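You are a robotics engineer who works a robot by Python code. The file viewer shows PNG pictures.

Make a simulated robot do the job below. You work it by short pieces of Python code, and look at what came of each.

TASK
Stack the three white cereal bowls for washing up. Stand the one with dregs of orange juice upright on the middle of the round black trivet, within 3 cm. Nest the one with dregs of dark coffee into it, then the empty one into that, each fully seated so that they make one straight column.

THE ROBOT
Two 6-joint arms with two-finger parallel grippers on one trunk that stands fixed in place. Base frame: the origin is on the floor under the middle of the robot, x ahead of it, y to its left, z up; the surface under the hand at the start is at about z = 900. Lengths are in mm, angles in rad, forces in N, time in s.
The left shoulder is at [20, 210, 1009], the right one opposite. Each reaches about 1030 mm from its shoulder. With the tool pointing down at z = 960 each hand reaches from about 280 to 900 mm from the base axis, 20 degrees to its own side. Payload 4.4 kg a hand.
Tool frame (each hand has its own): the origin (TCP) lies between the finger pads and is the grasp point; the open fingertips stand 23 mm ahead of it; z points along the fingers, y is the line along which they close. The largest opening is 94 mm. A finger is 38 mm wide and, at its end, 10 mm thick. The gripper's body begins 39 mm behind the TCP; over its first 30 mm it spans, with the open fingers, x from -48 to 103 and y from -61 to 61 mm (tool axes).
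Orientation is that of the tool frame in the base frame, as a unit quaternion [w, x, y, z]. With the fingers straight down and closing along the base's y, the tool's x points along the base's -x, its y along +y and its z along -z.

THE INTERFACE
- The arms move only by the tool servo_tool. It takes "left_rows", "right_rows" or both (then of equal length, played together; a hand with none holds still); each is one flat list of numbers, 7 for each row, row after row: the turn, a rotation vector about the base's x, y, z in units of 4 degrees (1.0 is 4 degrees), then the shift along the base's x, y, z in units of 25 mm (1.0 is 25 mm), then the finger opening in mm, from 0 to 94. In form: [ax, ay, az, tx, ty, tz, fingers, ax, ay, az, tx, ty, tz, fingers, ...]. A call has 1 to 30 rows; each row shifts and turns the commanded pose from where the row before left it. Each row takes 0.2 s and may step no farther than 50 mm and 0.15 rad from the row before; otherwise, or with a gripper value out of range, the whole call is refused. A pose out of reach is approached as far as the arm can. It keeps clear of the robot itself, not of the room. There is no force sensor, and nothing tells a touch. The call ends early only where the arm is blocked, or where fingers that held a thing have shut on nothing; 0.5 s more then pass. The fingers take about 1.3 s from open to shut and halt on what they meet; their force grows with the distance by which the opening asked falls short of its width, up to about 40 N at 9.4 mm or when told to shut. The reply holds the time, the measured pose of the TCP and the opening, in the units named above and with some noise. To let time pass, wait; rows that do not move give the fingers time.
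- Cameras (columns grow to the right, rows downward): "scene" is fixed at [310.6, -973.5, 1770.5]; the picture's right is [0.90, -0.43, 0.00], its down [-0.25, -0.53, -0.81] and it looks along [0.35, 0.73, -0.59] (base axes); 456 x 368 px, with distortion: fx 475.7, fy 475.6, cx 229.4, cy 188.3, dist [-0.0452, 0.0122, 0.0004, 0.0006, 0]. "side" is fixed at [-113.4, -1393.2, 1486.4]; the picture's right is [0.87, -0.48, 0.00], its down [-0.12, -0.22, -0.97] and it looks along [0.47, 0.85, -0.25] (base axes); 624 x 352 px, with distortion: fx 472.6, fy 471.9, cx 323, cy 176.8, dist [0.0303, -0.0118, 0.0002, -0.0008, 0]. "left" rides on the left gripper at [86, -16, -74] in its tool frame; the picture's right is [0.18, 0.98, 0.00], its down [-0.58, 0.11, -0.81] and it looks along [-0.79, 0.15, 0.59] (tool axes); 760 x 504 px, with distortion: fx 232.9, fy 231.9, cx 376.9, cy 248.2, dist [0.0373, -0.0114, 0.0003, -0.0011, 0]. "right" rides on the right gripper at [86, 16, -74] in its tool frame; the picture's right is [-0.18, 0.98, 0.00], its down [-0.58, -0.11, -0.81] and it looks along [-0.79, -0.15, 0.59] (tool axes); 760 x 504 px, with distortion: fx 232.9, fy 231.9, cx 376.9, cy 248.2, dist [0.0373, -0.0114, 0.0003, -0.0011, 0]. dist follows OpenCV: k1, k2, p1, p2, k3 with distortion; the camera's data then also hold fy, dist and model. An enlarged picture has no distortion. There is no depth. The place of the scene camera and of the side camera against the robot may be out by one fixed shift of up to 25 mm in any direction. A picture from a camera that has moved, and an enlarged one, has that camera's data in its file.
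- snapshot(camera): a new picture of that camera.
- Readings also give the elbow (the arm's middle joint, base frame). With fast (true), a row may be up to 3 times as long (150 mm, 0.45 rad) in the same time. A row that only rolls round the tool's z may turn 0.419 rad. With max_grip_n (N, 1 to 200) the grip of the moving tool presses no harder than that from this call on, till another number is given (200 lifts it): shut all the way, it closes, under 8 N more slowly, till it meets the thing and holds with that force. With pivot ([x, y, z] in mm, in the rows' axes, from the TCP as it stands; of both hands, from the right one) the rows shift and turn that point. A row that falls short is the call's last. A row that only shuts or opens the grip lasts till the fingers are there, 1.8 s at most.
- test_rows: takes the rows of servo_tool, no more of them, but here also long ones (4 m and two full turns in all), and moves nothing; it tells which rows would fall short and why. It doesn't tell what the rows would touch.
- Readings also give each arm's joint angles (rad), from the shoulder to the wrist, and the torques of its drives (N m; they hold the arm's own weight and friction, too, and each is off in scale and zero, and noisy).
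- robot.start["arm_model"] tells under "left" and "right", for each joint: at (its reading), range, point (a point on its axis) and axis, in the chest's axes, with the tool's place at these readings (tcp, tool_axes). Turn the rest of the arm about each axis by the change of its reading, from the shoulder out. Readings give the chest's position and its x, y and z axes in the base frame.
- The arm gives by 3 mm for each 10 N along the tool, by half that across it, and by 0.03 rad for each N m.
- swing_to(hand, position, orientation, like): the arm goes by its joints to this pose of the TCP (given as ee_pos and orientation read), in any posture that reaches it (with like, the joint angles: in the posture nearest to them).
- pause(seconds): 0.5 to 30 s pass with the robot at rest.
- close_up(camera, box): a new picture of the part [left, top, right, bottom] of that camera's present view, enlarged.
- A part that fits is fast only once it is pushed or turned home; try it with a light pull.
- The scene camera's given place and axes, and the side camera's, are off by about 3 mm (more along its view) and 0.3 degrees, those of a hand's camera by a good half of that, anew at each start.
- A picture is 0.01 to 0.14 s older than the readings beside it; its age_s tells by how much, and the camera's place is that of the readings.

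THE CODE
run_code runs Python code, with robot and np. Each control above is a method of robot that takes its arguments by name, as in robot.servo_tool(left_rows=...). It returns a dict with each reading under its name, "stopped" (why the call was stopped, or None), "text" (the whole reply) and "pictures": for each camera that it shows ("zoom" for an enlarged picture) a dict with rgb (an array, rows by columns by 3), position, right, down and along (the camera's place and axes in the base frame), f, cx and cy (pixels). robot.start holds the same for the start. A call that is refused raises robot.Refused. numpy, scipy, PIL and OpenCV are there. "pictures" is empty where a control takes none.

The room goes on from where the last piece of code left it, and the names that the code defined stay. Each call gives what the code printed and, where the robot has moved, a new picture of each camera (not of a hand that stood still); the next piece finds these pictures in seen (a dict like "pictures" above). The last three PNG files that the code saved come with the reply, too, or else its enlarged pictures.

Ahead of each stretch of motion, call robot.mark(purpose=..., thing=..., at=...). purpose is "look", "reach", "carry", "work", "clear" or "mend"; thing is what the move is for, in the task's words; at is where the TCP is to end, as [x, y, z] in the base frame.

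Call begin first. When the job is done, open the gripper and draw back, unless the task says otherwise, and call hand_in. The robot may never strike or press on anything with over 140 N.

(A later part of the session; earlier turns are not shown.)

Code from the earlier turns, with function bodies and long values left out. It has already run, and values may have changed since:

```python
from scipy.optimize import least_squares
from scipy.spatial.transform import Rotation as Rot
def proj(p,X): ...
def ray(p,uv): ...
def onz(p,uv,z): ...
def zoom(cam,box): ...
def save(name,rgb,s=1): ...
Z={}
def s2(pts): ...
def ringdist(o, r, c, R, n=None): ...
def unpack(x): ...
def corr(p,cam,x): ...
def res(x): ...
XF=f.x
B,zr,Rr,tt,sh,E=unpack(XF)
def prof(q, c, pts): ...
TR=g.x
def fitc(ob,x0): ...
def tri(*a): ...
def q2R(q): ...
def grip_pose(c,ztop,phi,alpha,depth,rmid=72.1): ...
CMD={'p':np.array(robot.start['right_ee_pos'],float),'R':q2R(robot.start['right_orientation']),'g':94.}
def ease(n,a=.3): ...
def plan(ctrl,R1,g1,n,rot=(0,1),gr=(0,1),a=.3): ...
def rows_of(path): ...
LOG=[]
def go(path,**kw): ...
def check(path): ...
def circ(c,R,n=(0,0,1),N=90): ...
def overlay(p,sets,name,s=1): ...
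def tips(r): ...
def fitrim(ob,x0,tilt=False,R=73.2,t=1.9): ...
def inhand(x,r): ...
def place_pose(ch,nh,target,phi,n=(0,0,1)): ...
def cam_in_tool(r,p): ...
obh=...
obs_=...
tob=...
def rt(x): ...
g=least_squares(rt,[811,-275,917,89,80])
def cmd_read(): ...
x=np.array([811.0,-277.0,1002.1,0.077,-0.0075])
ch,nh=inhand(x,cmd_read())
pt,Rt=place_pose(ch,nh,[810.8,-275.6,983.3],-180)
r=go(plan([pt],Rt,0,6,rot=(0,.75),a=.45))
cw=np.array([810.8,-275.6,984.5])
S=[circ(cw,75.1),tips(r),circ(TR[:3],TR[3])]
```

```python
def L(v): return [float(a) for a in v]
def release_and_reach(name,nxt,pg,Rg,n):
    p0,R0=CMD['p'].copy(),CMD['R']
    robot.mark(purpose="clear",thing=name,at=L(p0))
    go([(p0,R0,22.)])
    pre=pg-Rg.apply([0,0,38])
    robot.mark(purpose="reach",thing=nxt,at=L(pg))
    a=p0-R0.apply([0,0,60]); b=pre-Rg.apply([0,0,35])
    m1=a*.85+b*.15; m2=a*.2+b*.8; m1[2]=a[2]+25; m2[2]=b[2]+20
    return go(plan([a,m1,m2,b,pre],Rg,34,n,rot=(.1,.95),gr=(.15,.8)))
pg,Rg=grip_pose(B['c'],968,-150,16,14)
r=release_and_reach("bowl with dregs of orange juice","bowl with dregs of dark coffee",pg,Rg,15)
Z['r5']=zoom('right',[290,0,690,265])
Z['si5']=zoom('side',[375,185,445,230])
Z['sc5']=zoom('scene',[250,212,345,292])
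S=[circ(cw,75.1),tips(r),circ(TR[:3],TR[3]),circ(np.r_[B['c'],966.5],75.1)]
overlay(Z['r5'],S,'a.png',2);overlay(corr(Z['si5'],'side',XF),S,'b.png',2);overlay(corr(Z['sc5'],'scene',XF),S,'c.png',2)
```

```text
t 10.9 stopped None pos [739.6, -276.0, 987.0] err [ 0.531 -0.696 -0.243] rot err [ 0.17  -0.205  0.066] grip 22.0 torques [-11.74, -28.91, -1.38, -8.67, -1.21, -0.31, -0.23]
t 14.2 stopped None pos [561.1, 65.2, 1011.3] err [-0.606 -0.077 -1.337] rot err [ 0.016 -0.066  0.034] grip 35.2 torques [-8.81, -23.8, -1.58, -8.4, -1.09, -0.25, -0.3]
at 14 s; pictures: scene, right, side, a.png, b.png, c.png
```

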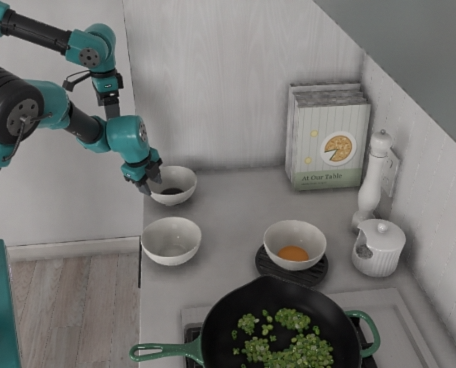

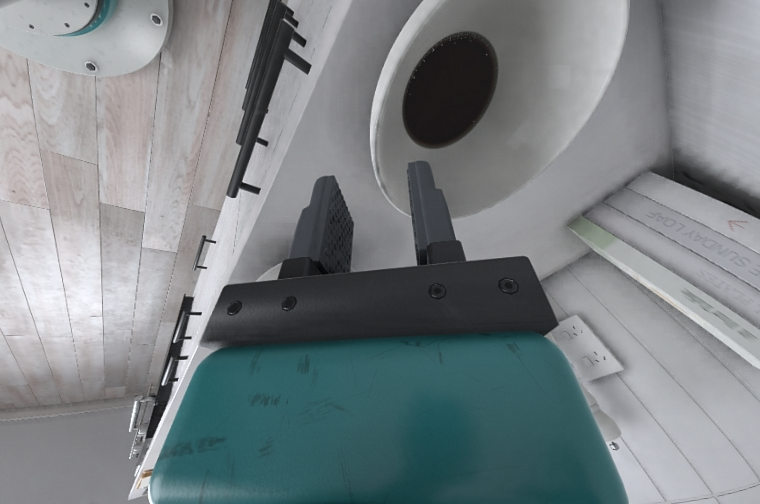

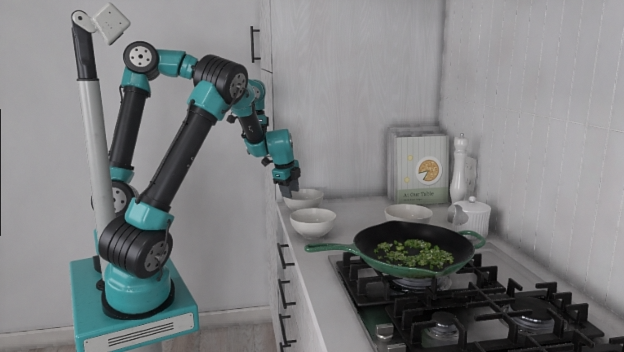

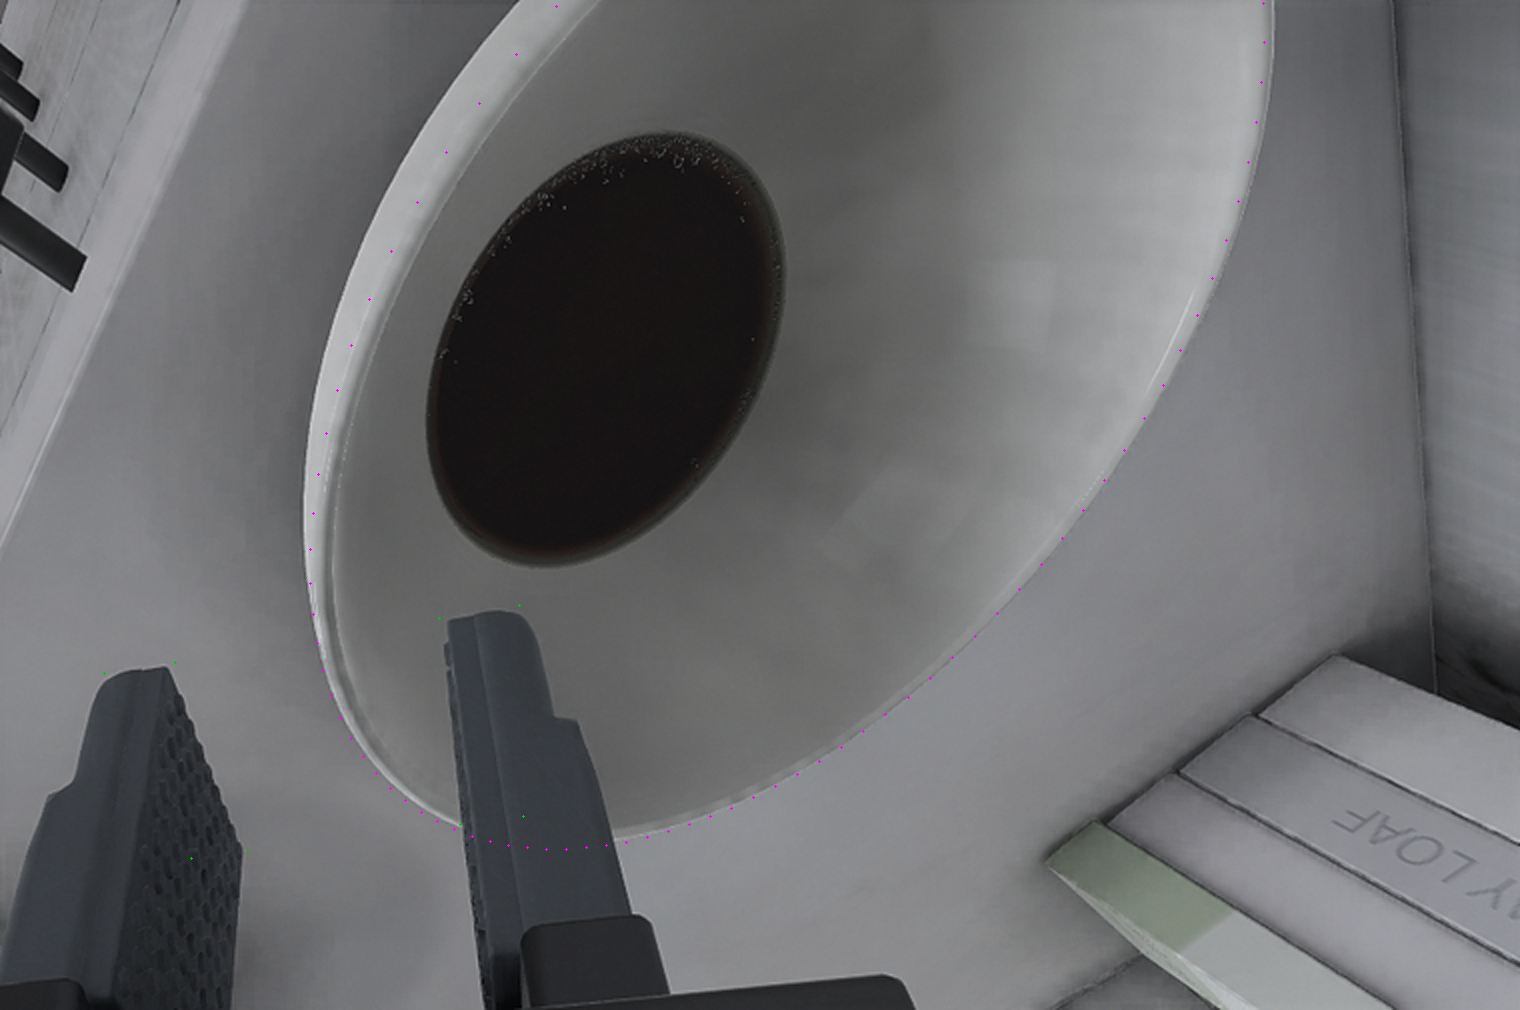

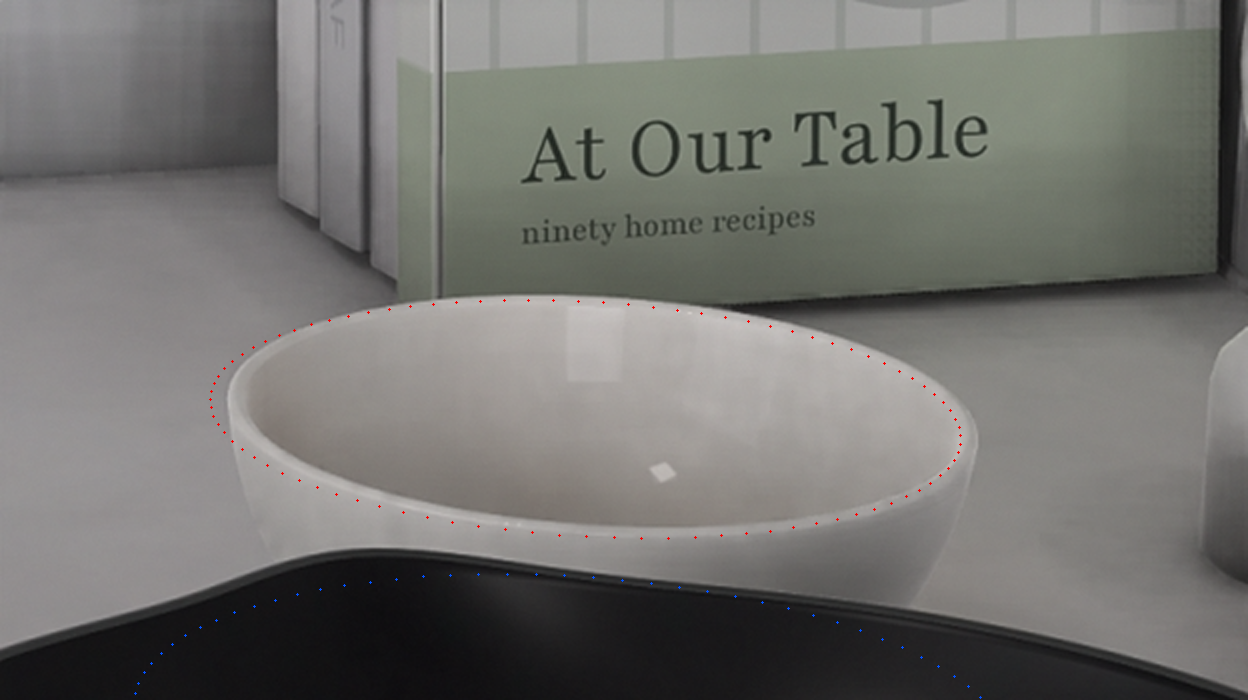

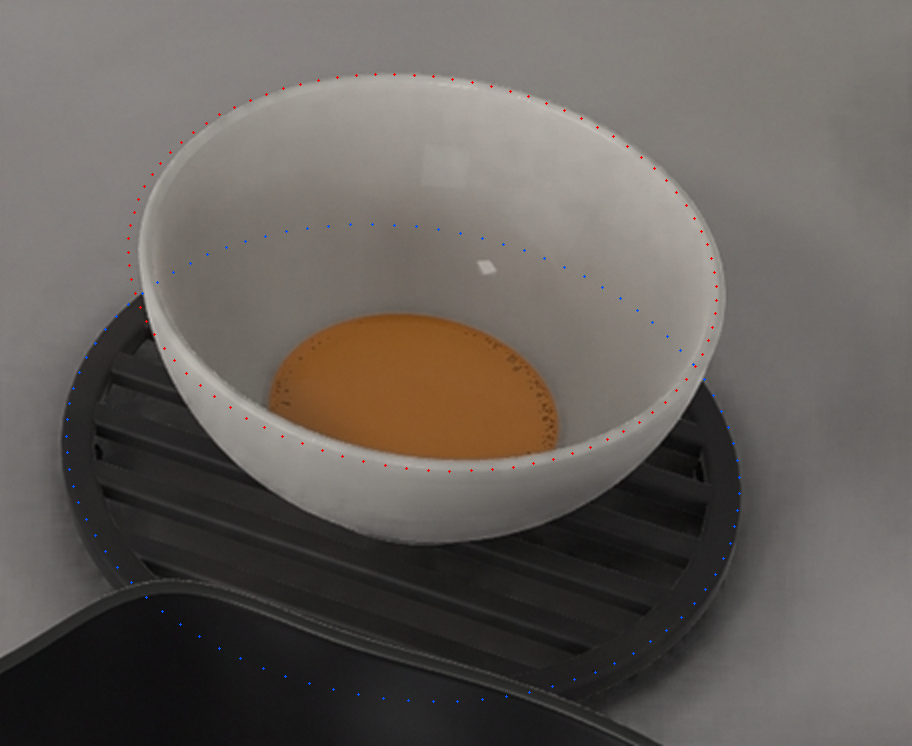

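```python
ob1=[(corr(Z['sc5'],'scene',XF),s2([(138,255),(150,195),(195,135),(280,90),(390,73),(500,87),(600,125),(680,185),(718,250),(725,295)]),s2([(270,411),(350,446),(450,459),(555,450)])),
(corr(Z['si5'],'side',XF),s2([(227,400),(250,357),(320,321),(440,298),(550,294),(720,307),(850,342),(940,385),(977,435)]),s2([(400,497),(520,519),(650,527),(780,521)]))]
x1,fu=fitrim(ob1,cw,True);print(x1,fu.std(),np.degrees(x1[3:]))
x1l,fu=fitrim(ob1,cw);print(x1l,fu.std())
ob=[(Z['r5'],s2([(306,570),(321,660),(355,738),(410,799),(455,824),(630,838),(750,793),(880,715),(1000,610),(1100,490),(1190,338),(1250,185),(1275,30)]),s2([(602,0),(520,95),(450,195),(400,290),(365,380)]))]
xc,fu=fitrim(ob,np.r_[B['c'],966.5]);print(xc,fu.std())
print(fitrim(ob,np.r_[B['c'],966.5],True)[0])
for rr in LOG: print(cam_in_tool(rr,rr['pictures']['right']) if 'right' in rr['pictures'] else None)
print(cam_in_tool(r,Z['r5']), cam_in_tool(cmd_read(),Z['r5']))
for rr,k in zip(LOG,['r1','r2','r3','r4']): print(k,cam_in_tool(rr,Z[k]))
```

```text
[ 812.7   -277.64   984.427    0.003   -0.005] 0.3416075644167909 [ 0.16  -0.265]
[ 812.579 -277.598  984.465] 0.3724884951941088
[635.346 109.255 965.758] 0.2708023483026091
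[635.192 109.055 965.965   0.003  -0.009]
None
None
None
None
None
None
{'position': array([ 87.237,  16.405, -77.516]), 'right': array([-0.185,  0.983,  0.   ]), 'down': array([-0.58 , -0.109, -0.807]), 'along': array([-0.793, -0.149,  0.591])} {'position': array([ 87.497,  15.349, -76.391]), 'right': array([-0.184,  0.983, -0.001]), 'down': array([-0.58 , -0.11 , -0.807]), 'along': array([-0.793, -0.148,  0.591])}
r1 {'position': array([ 86.046,  16.215, -75.974]), 'right': array([-0.183,  0.983, -0.002]), 'down': array([-0.582, -0.11 , -0.805]), 'along': array([-0.792, -0.147,  0.593])}
r2 {'position': array([ 87.137,  15.278, -76.654]), 'right': array([-0.184,  0.983,  0.002]), 'down': array([-0.583, -0.108, -0.805]), 'along': array([-0.791, -0.149,  0.593])}
r3 {'position': array([ 85.714,  16.391, -76.29 ]), 'right': array([-0.185,  0.983,  0.003]), 'down': array([-0.58 , -0.107, -0.807]), 'along': array([-0.793, -0.151,  0.59 ])}
r4 {'position': array([ 87.182,  14.482, -75.078]), 'right': array([-0.184,  0.983,  0.003]), 'down': array([-0.582, -0.106, -0.806]), 'along': array([-0.792, -0.15 ,  0.591])}
at 14 s; pictures: none, as the robot has not moved
```

```python
pg,Rg=grip_pose(np.array([635.5,108.8]),967.9,-150,16,13.3)
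robot.mark(purpose="reach",thing="bowl with dregs of dark coffee",at=L(pg))
r=go(plan([pg],Rg,22,5,a=.4)+[(pg,Rg,0.)])
Z['r6']=zoom('right',[320,0,720,275])
Z['si6']=zoom('side',[262,170,342,220])
S=[circ(xc,75.1),tips(r)]
overlay(Z['r6'],S,'a.png',2);overlay(corr(Z['si6'],'side',XF),S,'b.png',2)
```

```text
t 16.2 stopped None pos [569.5, 70.9, 978.5] err [-0.875 -0.3    1.791] rot err [ 0.133 -0.545  0.115] grip 6.2 torques [-8.64, -23.78, -1.22, -6.11, -0.74, 0.37, -0.24]
at 16 s; pictures: scene, right, side, a.png, b.png
```

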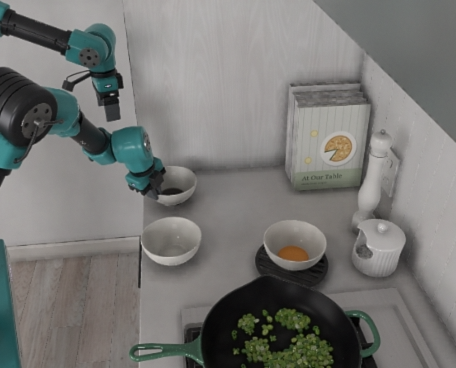

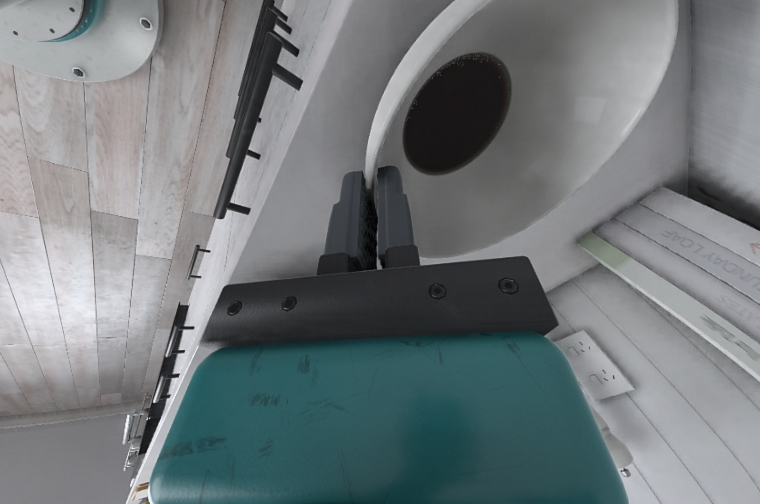

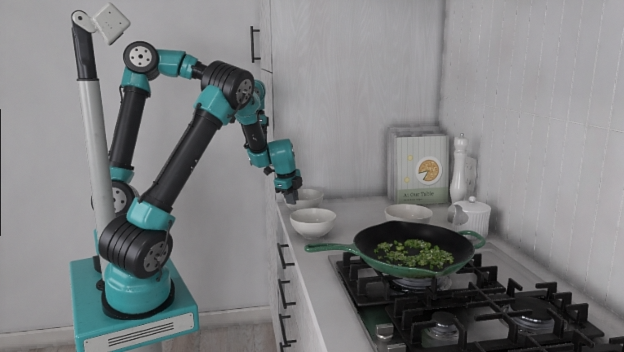

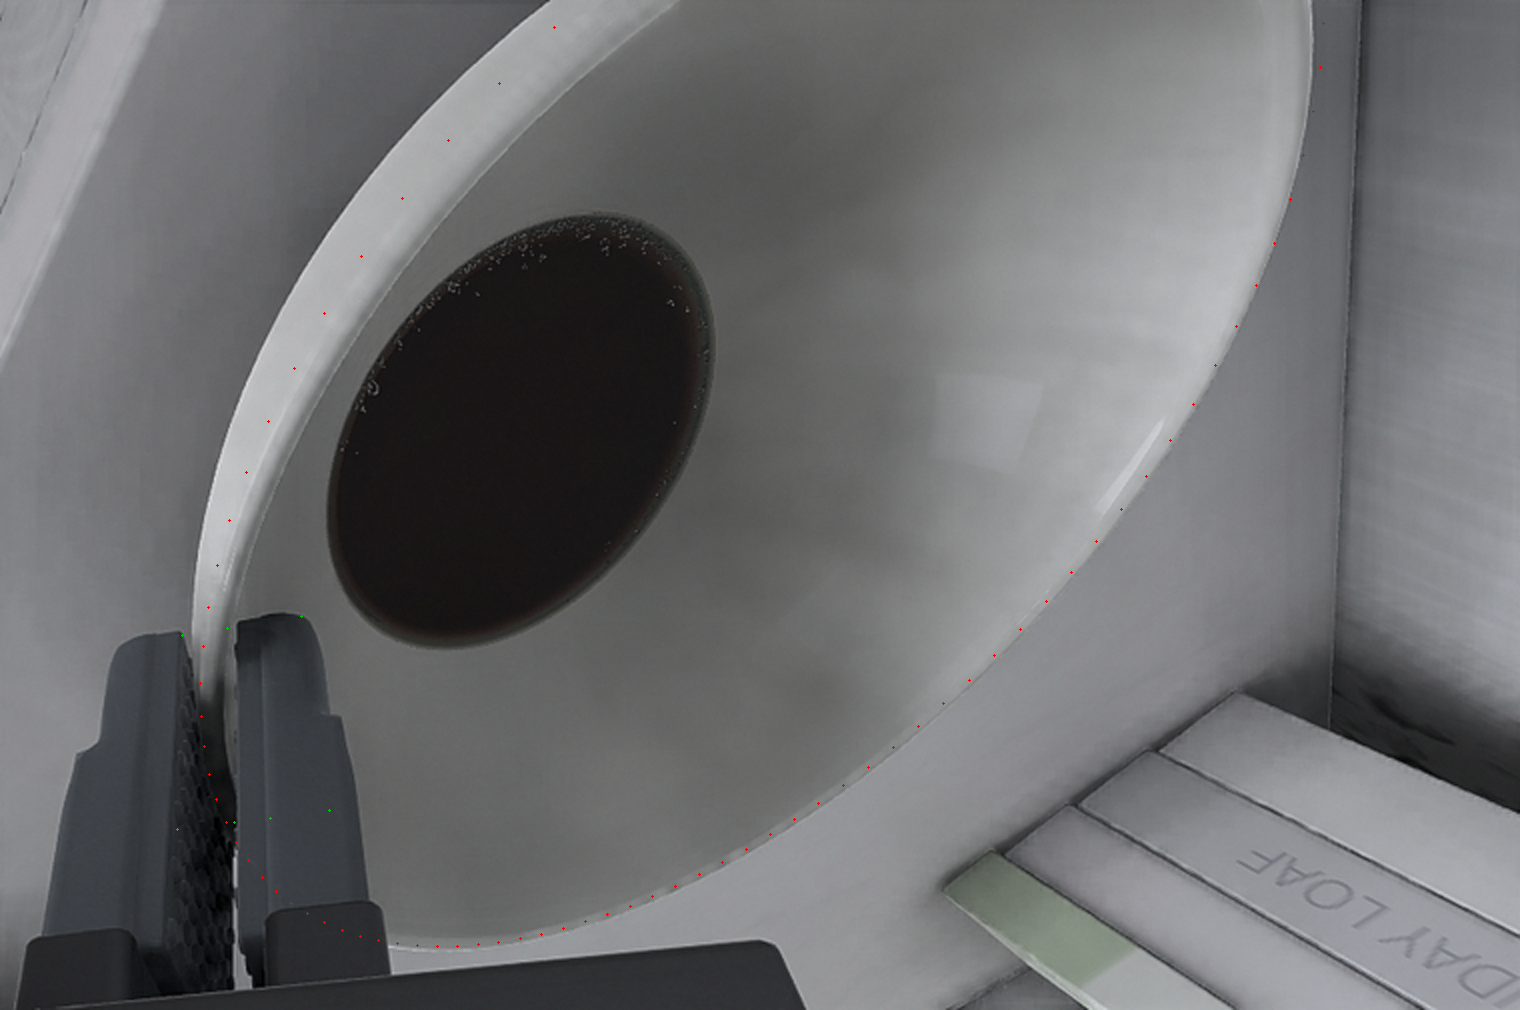

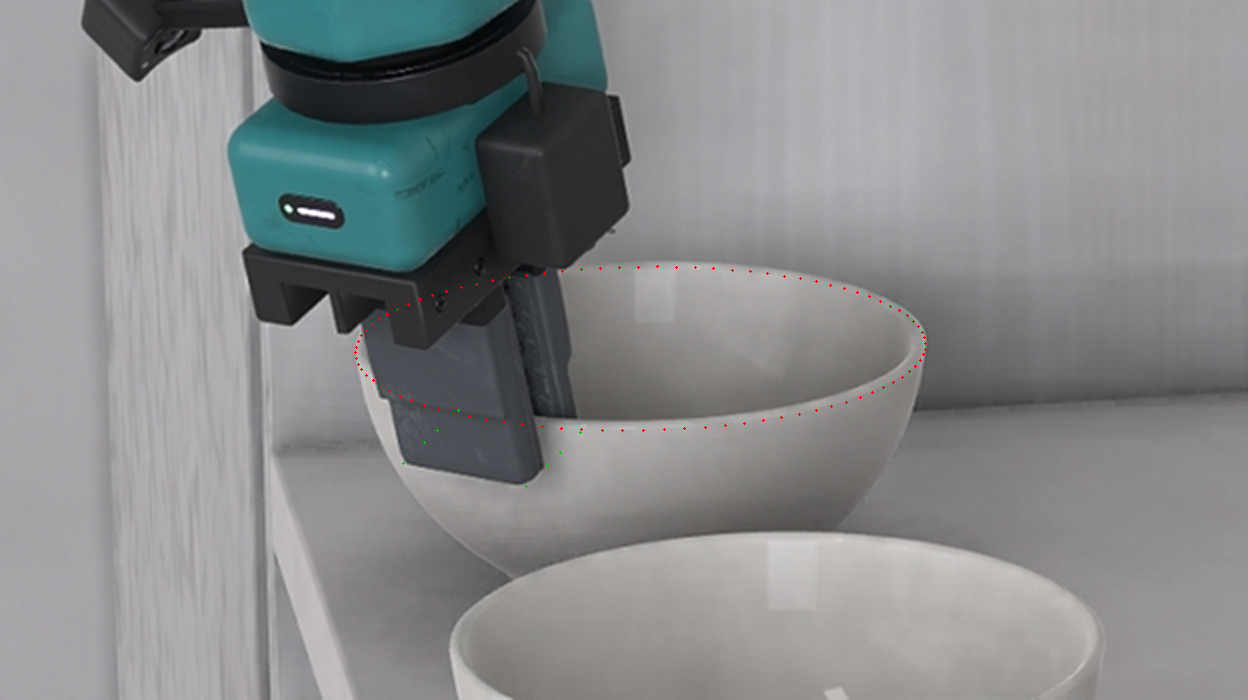

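```python
ob=[(Z['r6'],s2([(450,951),(560,933),(700,879),(850,785),(990,665),(1100,542),(1200,398),(1275,243),(1305,130),(1313,20)]),s2([(682,0),(580,84),(480,180),(400,275),(330,380),(275,485)]))]
x,fu=fitrim(ob,xc,True);print(x,fu.std()); ch,nh=inhand(x,r)
# expected hang: about 19 deg, turning about the pinch
def sagged(ch,nh,al):
    d=np.radians(al)-np.arctan2(nh[1],-nh[2]); M=Rot.from_rotvec([d,0,0]); o=np.array([0,0,17.])
    return o+M.apply(ch-o),M.apply(nh)
ch,nh=sagged(ch,nh,19);print(ch,nh)
T2=np.array([812.4,-277.0,984.5+17])
pt,Rt=place_pose(ch,nh,T2,-180)
pl,Rl=place_pose(ch,nh,[636,107,966.5+30],-150)
robot.mark(purpose="carry",thing="bowl with dregs of dark coffee",at=L(pt))
r=go(plan([pl],Rl,0,4,a=.5))
Z['r7']=zoom('right',[320,0,720,275])
overlay(Z['r7'],[circ([636,107,996.5],75.1)],'a.png',2)
```

```text
[635.073 107.706 965.506   0.001  -0.007] 0.07331399177806071
centre in tool [-1.026 68.379 33.862] normal [-0.009  0.282 -0.959] alpha 16.362725644957447 side lean -0.5440539274083709
[-1.026 67.531 36.99 ] [-0.009  0.326 -0.945]
t 17.6 stopped None pos [568.4, 69.5, 1010.9] err [-1.287 -0.57   1.421] rot err [0.06  0.031 0.104] grip 6.1 torques [-10.38, -25.7, -1.24, -9.52, -1.44, -0.59, -0.23]
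at 18 s; pictures: scene, right, side, a.png
```

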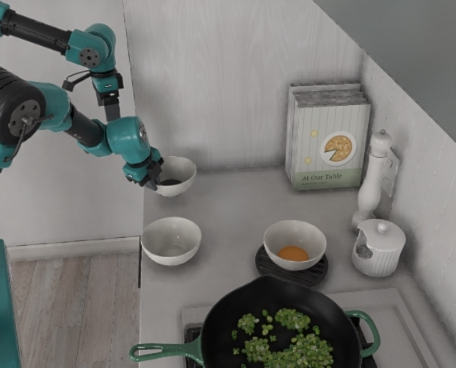

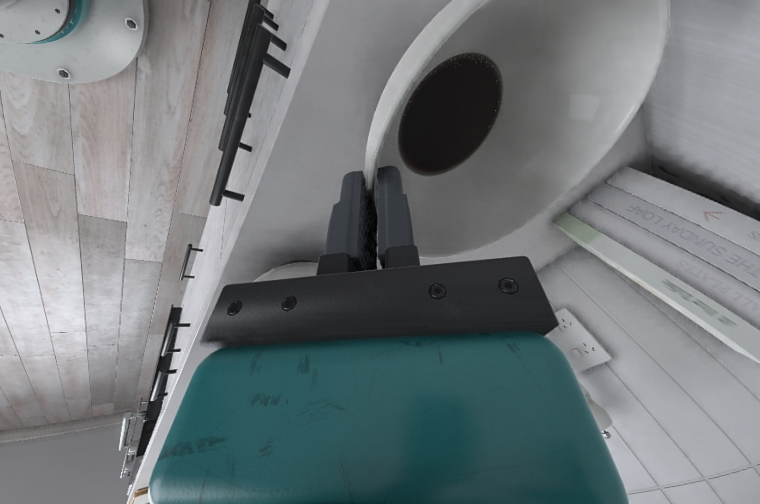

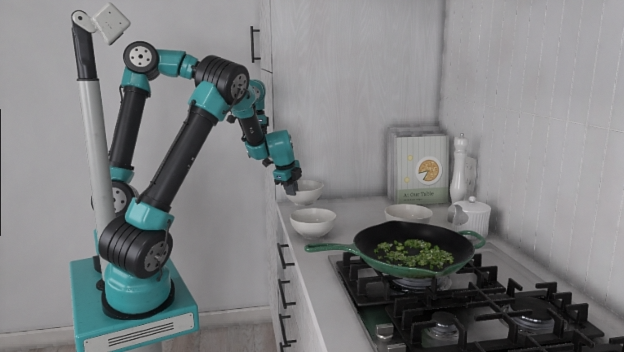

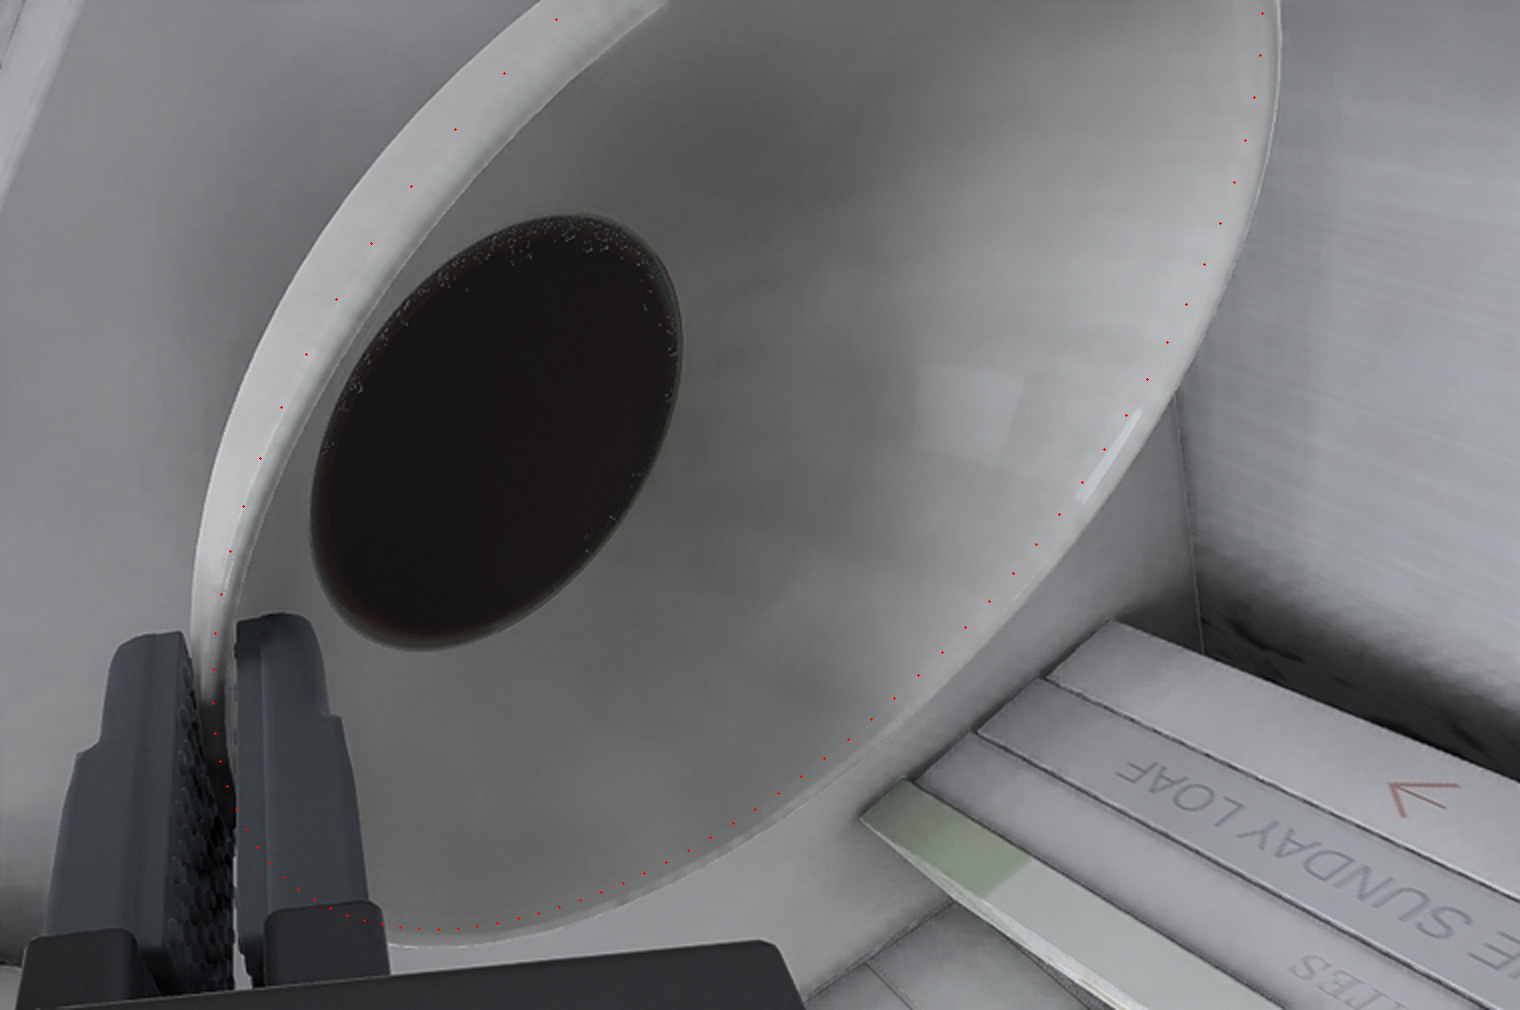

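```python
ob=[(Z['r7'],s2([(450,947),(560,927),(700,870),(800,808),(1000,622),(1100,505),(1176,390),(1240,252),(1270,145),(1281,30)]),s2([(671,0),(580,76),(480,174),(400,270),(330,376),(275,480)]))]
x,fu=fitrim(ob,[636,107,996.5],True);print(x,fu.std()); ch,nh=inhand(x,r)
assert abs(np.degrees(np.arctan2(nh[1],-nh[2]))-19)<3
pt,Rt=place_pose(ch,nh,T2,-180)
hov=pt+[0,0,22]; p0=CMD['p']
path=plan([p0+[5,-5,55],p0+[60,-90,90],hov+[-20,70,72],hov+[0,0,62],hov],Rt,0,18,rot=(.05,.85))
print(np.array([p+R.apply(ch) for p,R,_ in path]))
def clearance(path,ch,c,ztop):
    # least distance from the lower rim's top to the carried bowl's outer surface
    prof=np.array([(0,0),(34.5,0),(36,7),(42.4,11),(53,20),(62.8,32),(70.3,47),(75.1,66.5)])
    prof=np.concatenate([np.linspace(a,b,15) for a,b in zip(prof[:-1],prof[1:])])
    ring=circ(np.r_[c[:2],ztop-2],73.2); out=[]
    for p,R,_ in path:
        cc=p+R.apply(ch); d=ring-cc; rz=np.c_[np.hypot(d[:,0],d[:,1]),d[:,2]+66.5]
        out.append(np.linalg.norm(rz[:,None]-prof[None],axis=2).min()-2)
    return np.array(out)
c1=clearance(path,ch,T2,986.4);c2=clearance(path,ch,B['e'],968.3);print(c1,c2)
assert c1[:-2].min()>12 and c2.min()>15
robot.mark(purpose="carry",thing="bowl with dregs of dark coffee",at=L(pt))
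r=go(path)
Z['r8']=zoom('right',[320,0,720,275])
Z['si8']=zoom('side',[375,180,445,225])
Z['sc8']=zoom('scene',[250,200,345,280])
S=[circ(T2+[0,0,22],75.1),tips(r),circ(x1l,75.1)]
overlay(Z['r8'],S,'a.png',2);overlay(corr(Z['si8'],'side',XF),S,'b.png',2);overlay(corr(Z['sc8'],'scene',XF),S,'c.png',2)
```

```text
[633.872 104.653 999.653  -0.022  -0.009] 0.2523088857044922
centre in tool [-2.309 66.557 34.838] normal [-0.006  0.303 -0.953] alpha 17.652990452674405 side lean -0.3173501474592
[[ 635.442  104.871 1000.421]
 [ 636.728  103.342 1010.006]
 [ 641.177   97.116 1027.634]
 [ 651.908   80.489 1048.365]
 [ 668.328   53.326 1064.801]
 [ 686.77    20.869 1075.13 ]
 [ 705.002  -13.384 1081.657]
 [ 722.533  -48.627 1086.208]
 [ 739.266  -84.47  1089.308]
 [ 755.146 -120.613 1091.189]
 [ 770.108 -156.808 1091.962]
 [ 784.024 -192.862 1091.612]
 [ 796.645 -228.458 1088.779]
 [ 806.671 -258.707 1076.594]
 [ 811.227 -273.059 1054.014]
 [ 812.262 -276.522 1035.365]
 [ 812.396 -276.985 1025.663]
 [ 812.4   -277.    1023.5  ]]
[271.067 269.88  264.691 249.836 223.299 191.385 159.027 126.467  96.736  69.369  43.571  38.712  35.879  30.275  26.035  16.085  10.393   9.372] [ 93.685  95.026  96.93   96.428  93.079  88.753  87.364  88.828  95.119 105.085 118.707 135.579 153.321 166.554 166.589 162.484 160.17  159.661]
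t 21.6 stopped None pos [738.7, -276.2, 1037.2] err [ 0.287 -1.591  0.699] rot err [0.132 0.247 0.142] grip 6.1 torques [-12.57, -31.0, -1.29, -11.07, -1.47, -0.62, -0.31]
at 22 s; pictures: scene, right, side, a.png, b.png, c.png
```

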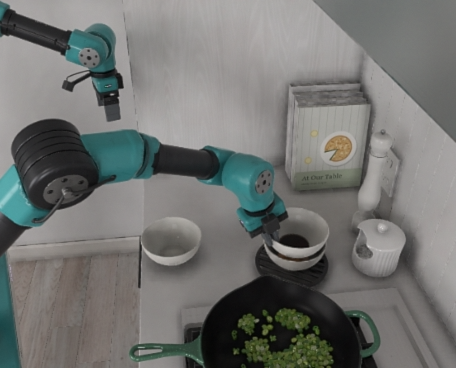

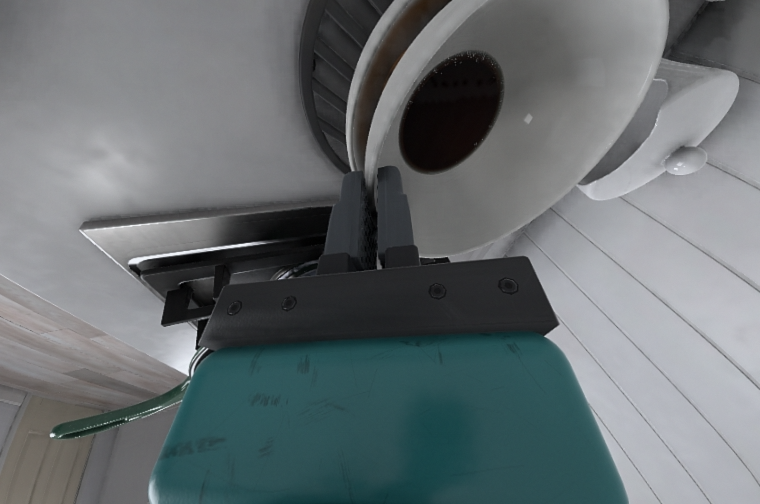

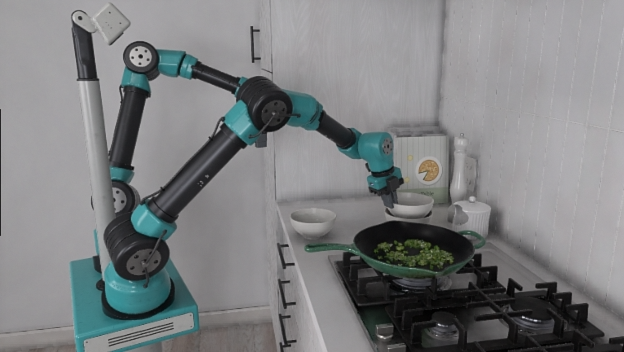

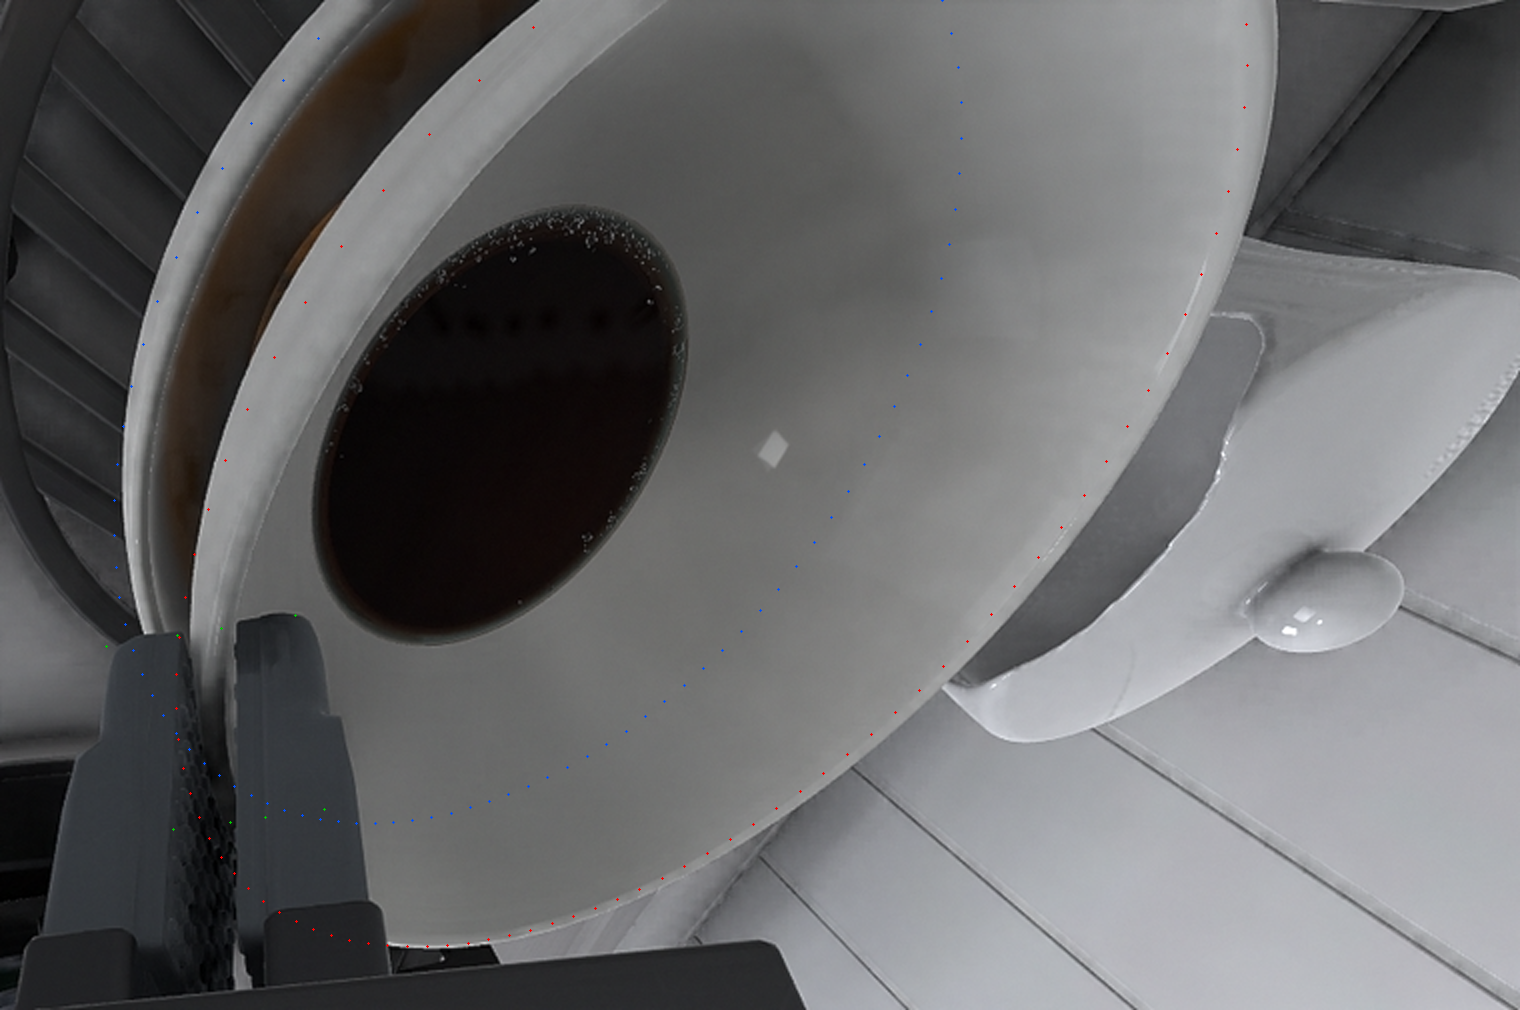

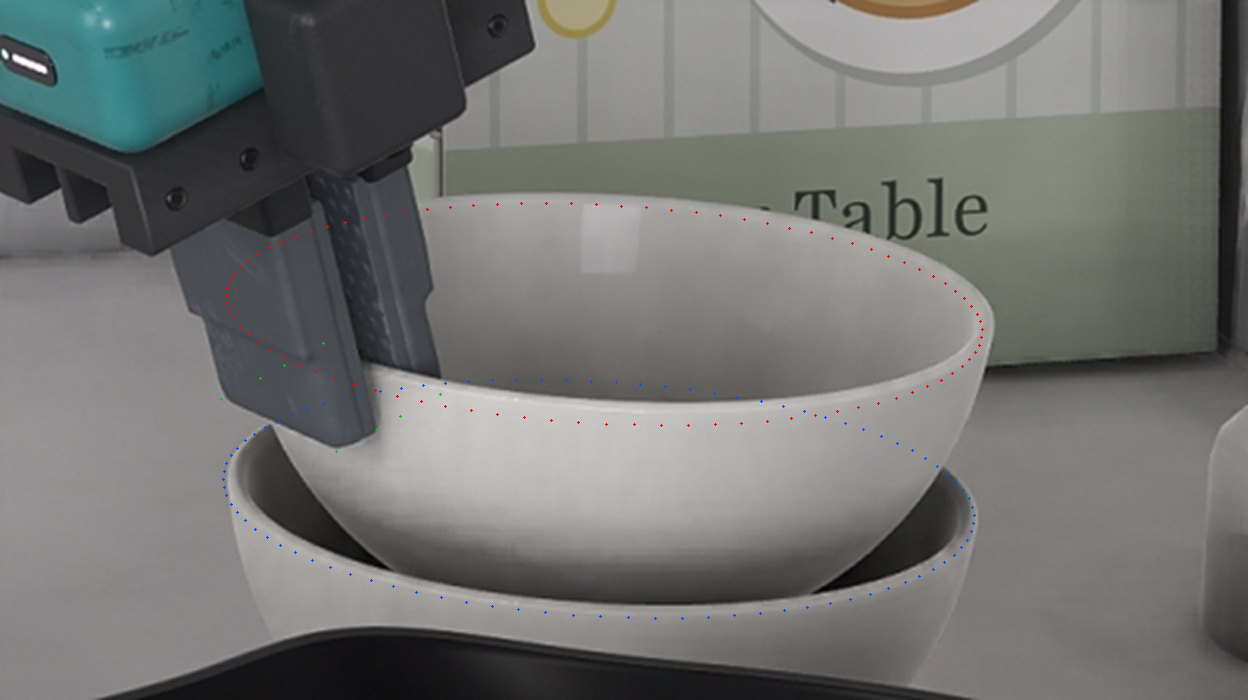

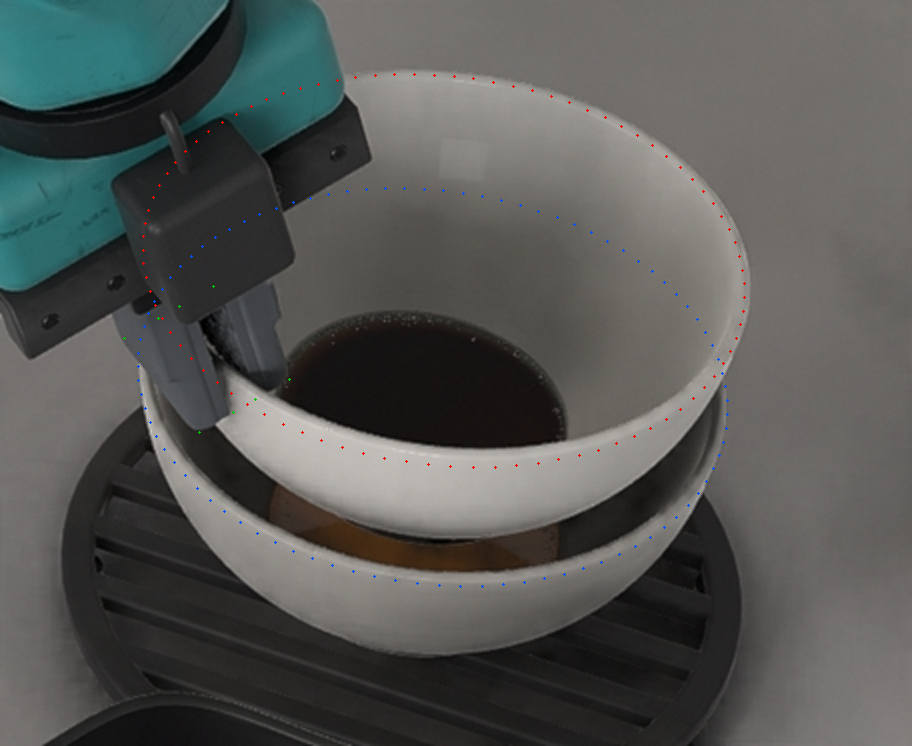

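```python
obh=[(Z['r8'],s2([(440,948),(560,927),(700,868),(852,766),(944,683),(1040,580),(1130,463),(1210,316),(1243,236),(1268,140),(1278,30)]),s2([(669,0),(580,75),(480,173),(400,269),(330,375),(275,479)]))]
obf=[(corr(Z['sc8'],'scene',XF),s2([(350,74),(420,69),(520,82),(620,119),(700,178),(740,240),(750,290)]),s2([(280,398),(360,432),(460,448),(565,440)])),
(corr(Z['si8'],'side',XF),s2([(440,197),(560,192),(700,199),(800,215),(900,245),(970,283),(994,320)]),s2([(445,379),(560,397),(680,402),(800,397)]))]
for ob in(obh,obf,obh+obf):
    x,fu=fitrim(ob,T2+[0,0,22],True);print(x,fu.std(),np.degrees(x[3:]));inhand(x,cmd_read())
```

```text
[ 814.724 -277.213 1024.153    0.001   -0.002] 0.10980815918073754 [ 0.041 -0.108]
centre in tool [-2.525 68.969 34.922] normal [-0.007  0.304 -0.953] alpha 17.69406088561662 side lean -0.4256321485225531
[ 812.906 -278.835 1025.593    0.006    0.004] 0.2853527861550812 [0.355 0.242]
centre in tool [-4.156 67.671 33.006] normal [-0.001  0.309 -0.951] alpha 18.007681378489004 side lean -0.07517019311617754
[ 814.195 -277.287 1024.539    0.004    0.001] 0.43929440920222995 [0.253 0.045]
centre in tool [-2.602 68.582 34.393] normal [-0.005  0.307 -0.952] alpha 17.905547849539722 side lean -0.27200041454881557
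at 22 s; pictures: none, as the robot has not moved
```

```python
ch,nh=inhand(np.array([813.6,-278.3,1025.3,.003,.001]),cmd_read())
pt,Rt=place_pose(ch,nh,[812.6,-277.6,984.5+16.5],-180)
robot.mark(purpose="carry",thing="bowl with dregs of dark coffee",at=L(pt))
r=go(plan([pt],Rt,0,6,a=.45))
Z['r9']=zoom('right',[320,0,720,275])
Z['si9']=zoom('side',[375,180,445,225])
Z['sc9']=zoom('scene',[250,200,345,280])
S=[circ([812.6,-277.6,1001],75.1),tips(r),circ(x1l,75.1)]
overlay(Z['r9'],S,'a.png',2);overlay(corr(Z['si9'],'side',XF),S,'b.png',2);overlay(corr(Z['sc9'],'scene',XF),S,'c.png',2)
```

```text
centre in tool [-3.619 68.244 33.493] normal [-0.005  0.306 -0.952] alpha 17.824871609798308 side lean -0.2600311719033453
t 22.9 stopped None pos [736.0, -274.9, 1021.0] err [-1.379 -0.977  9.021] rot err [ 0.05  -0.726  0.303] grip 6.1 torques [-7.93, -18.98, -1.38, -4.99, -0.61, 0.2, -0.21]
at 23 s; pictures: scene, right, side, a.png, b.png, c.png
```

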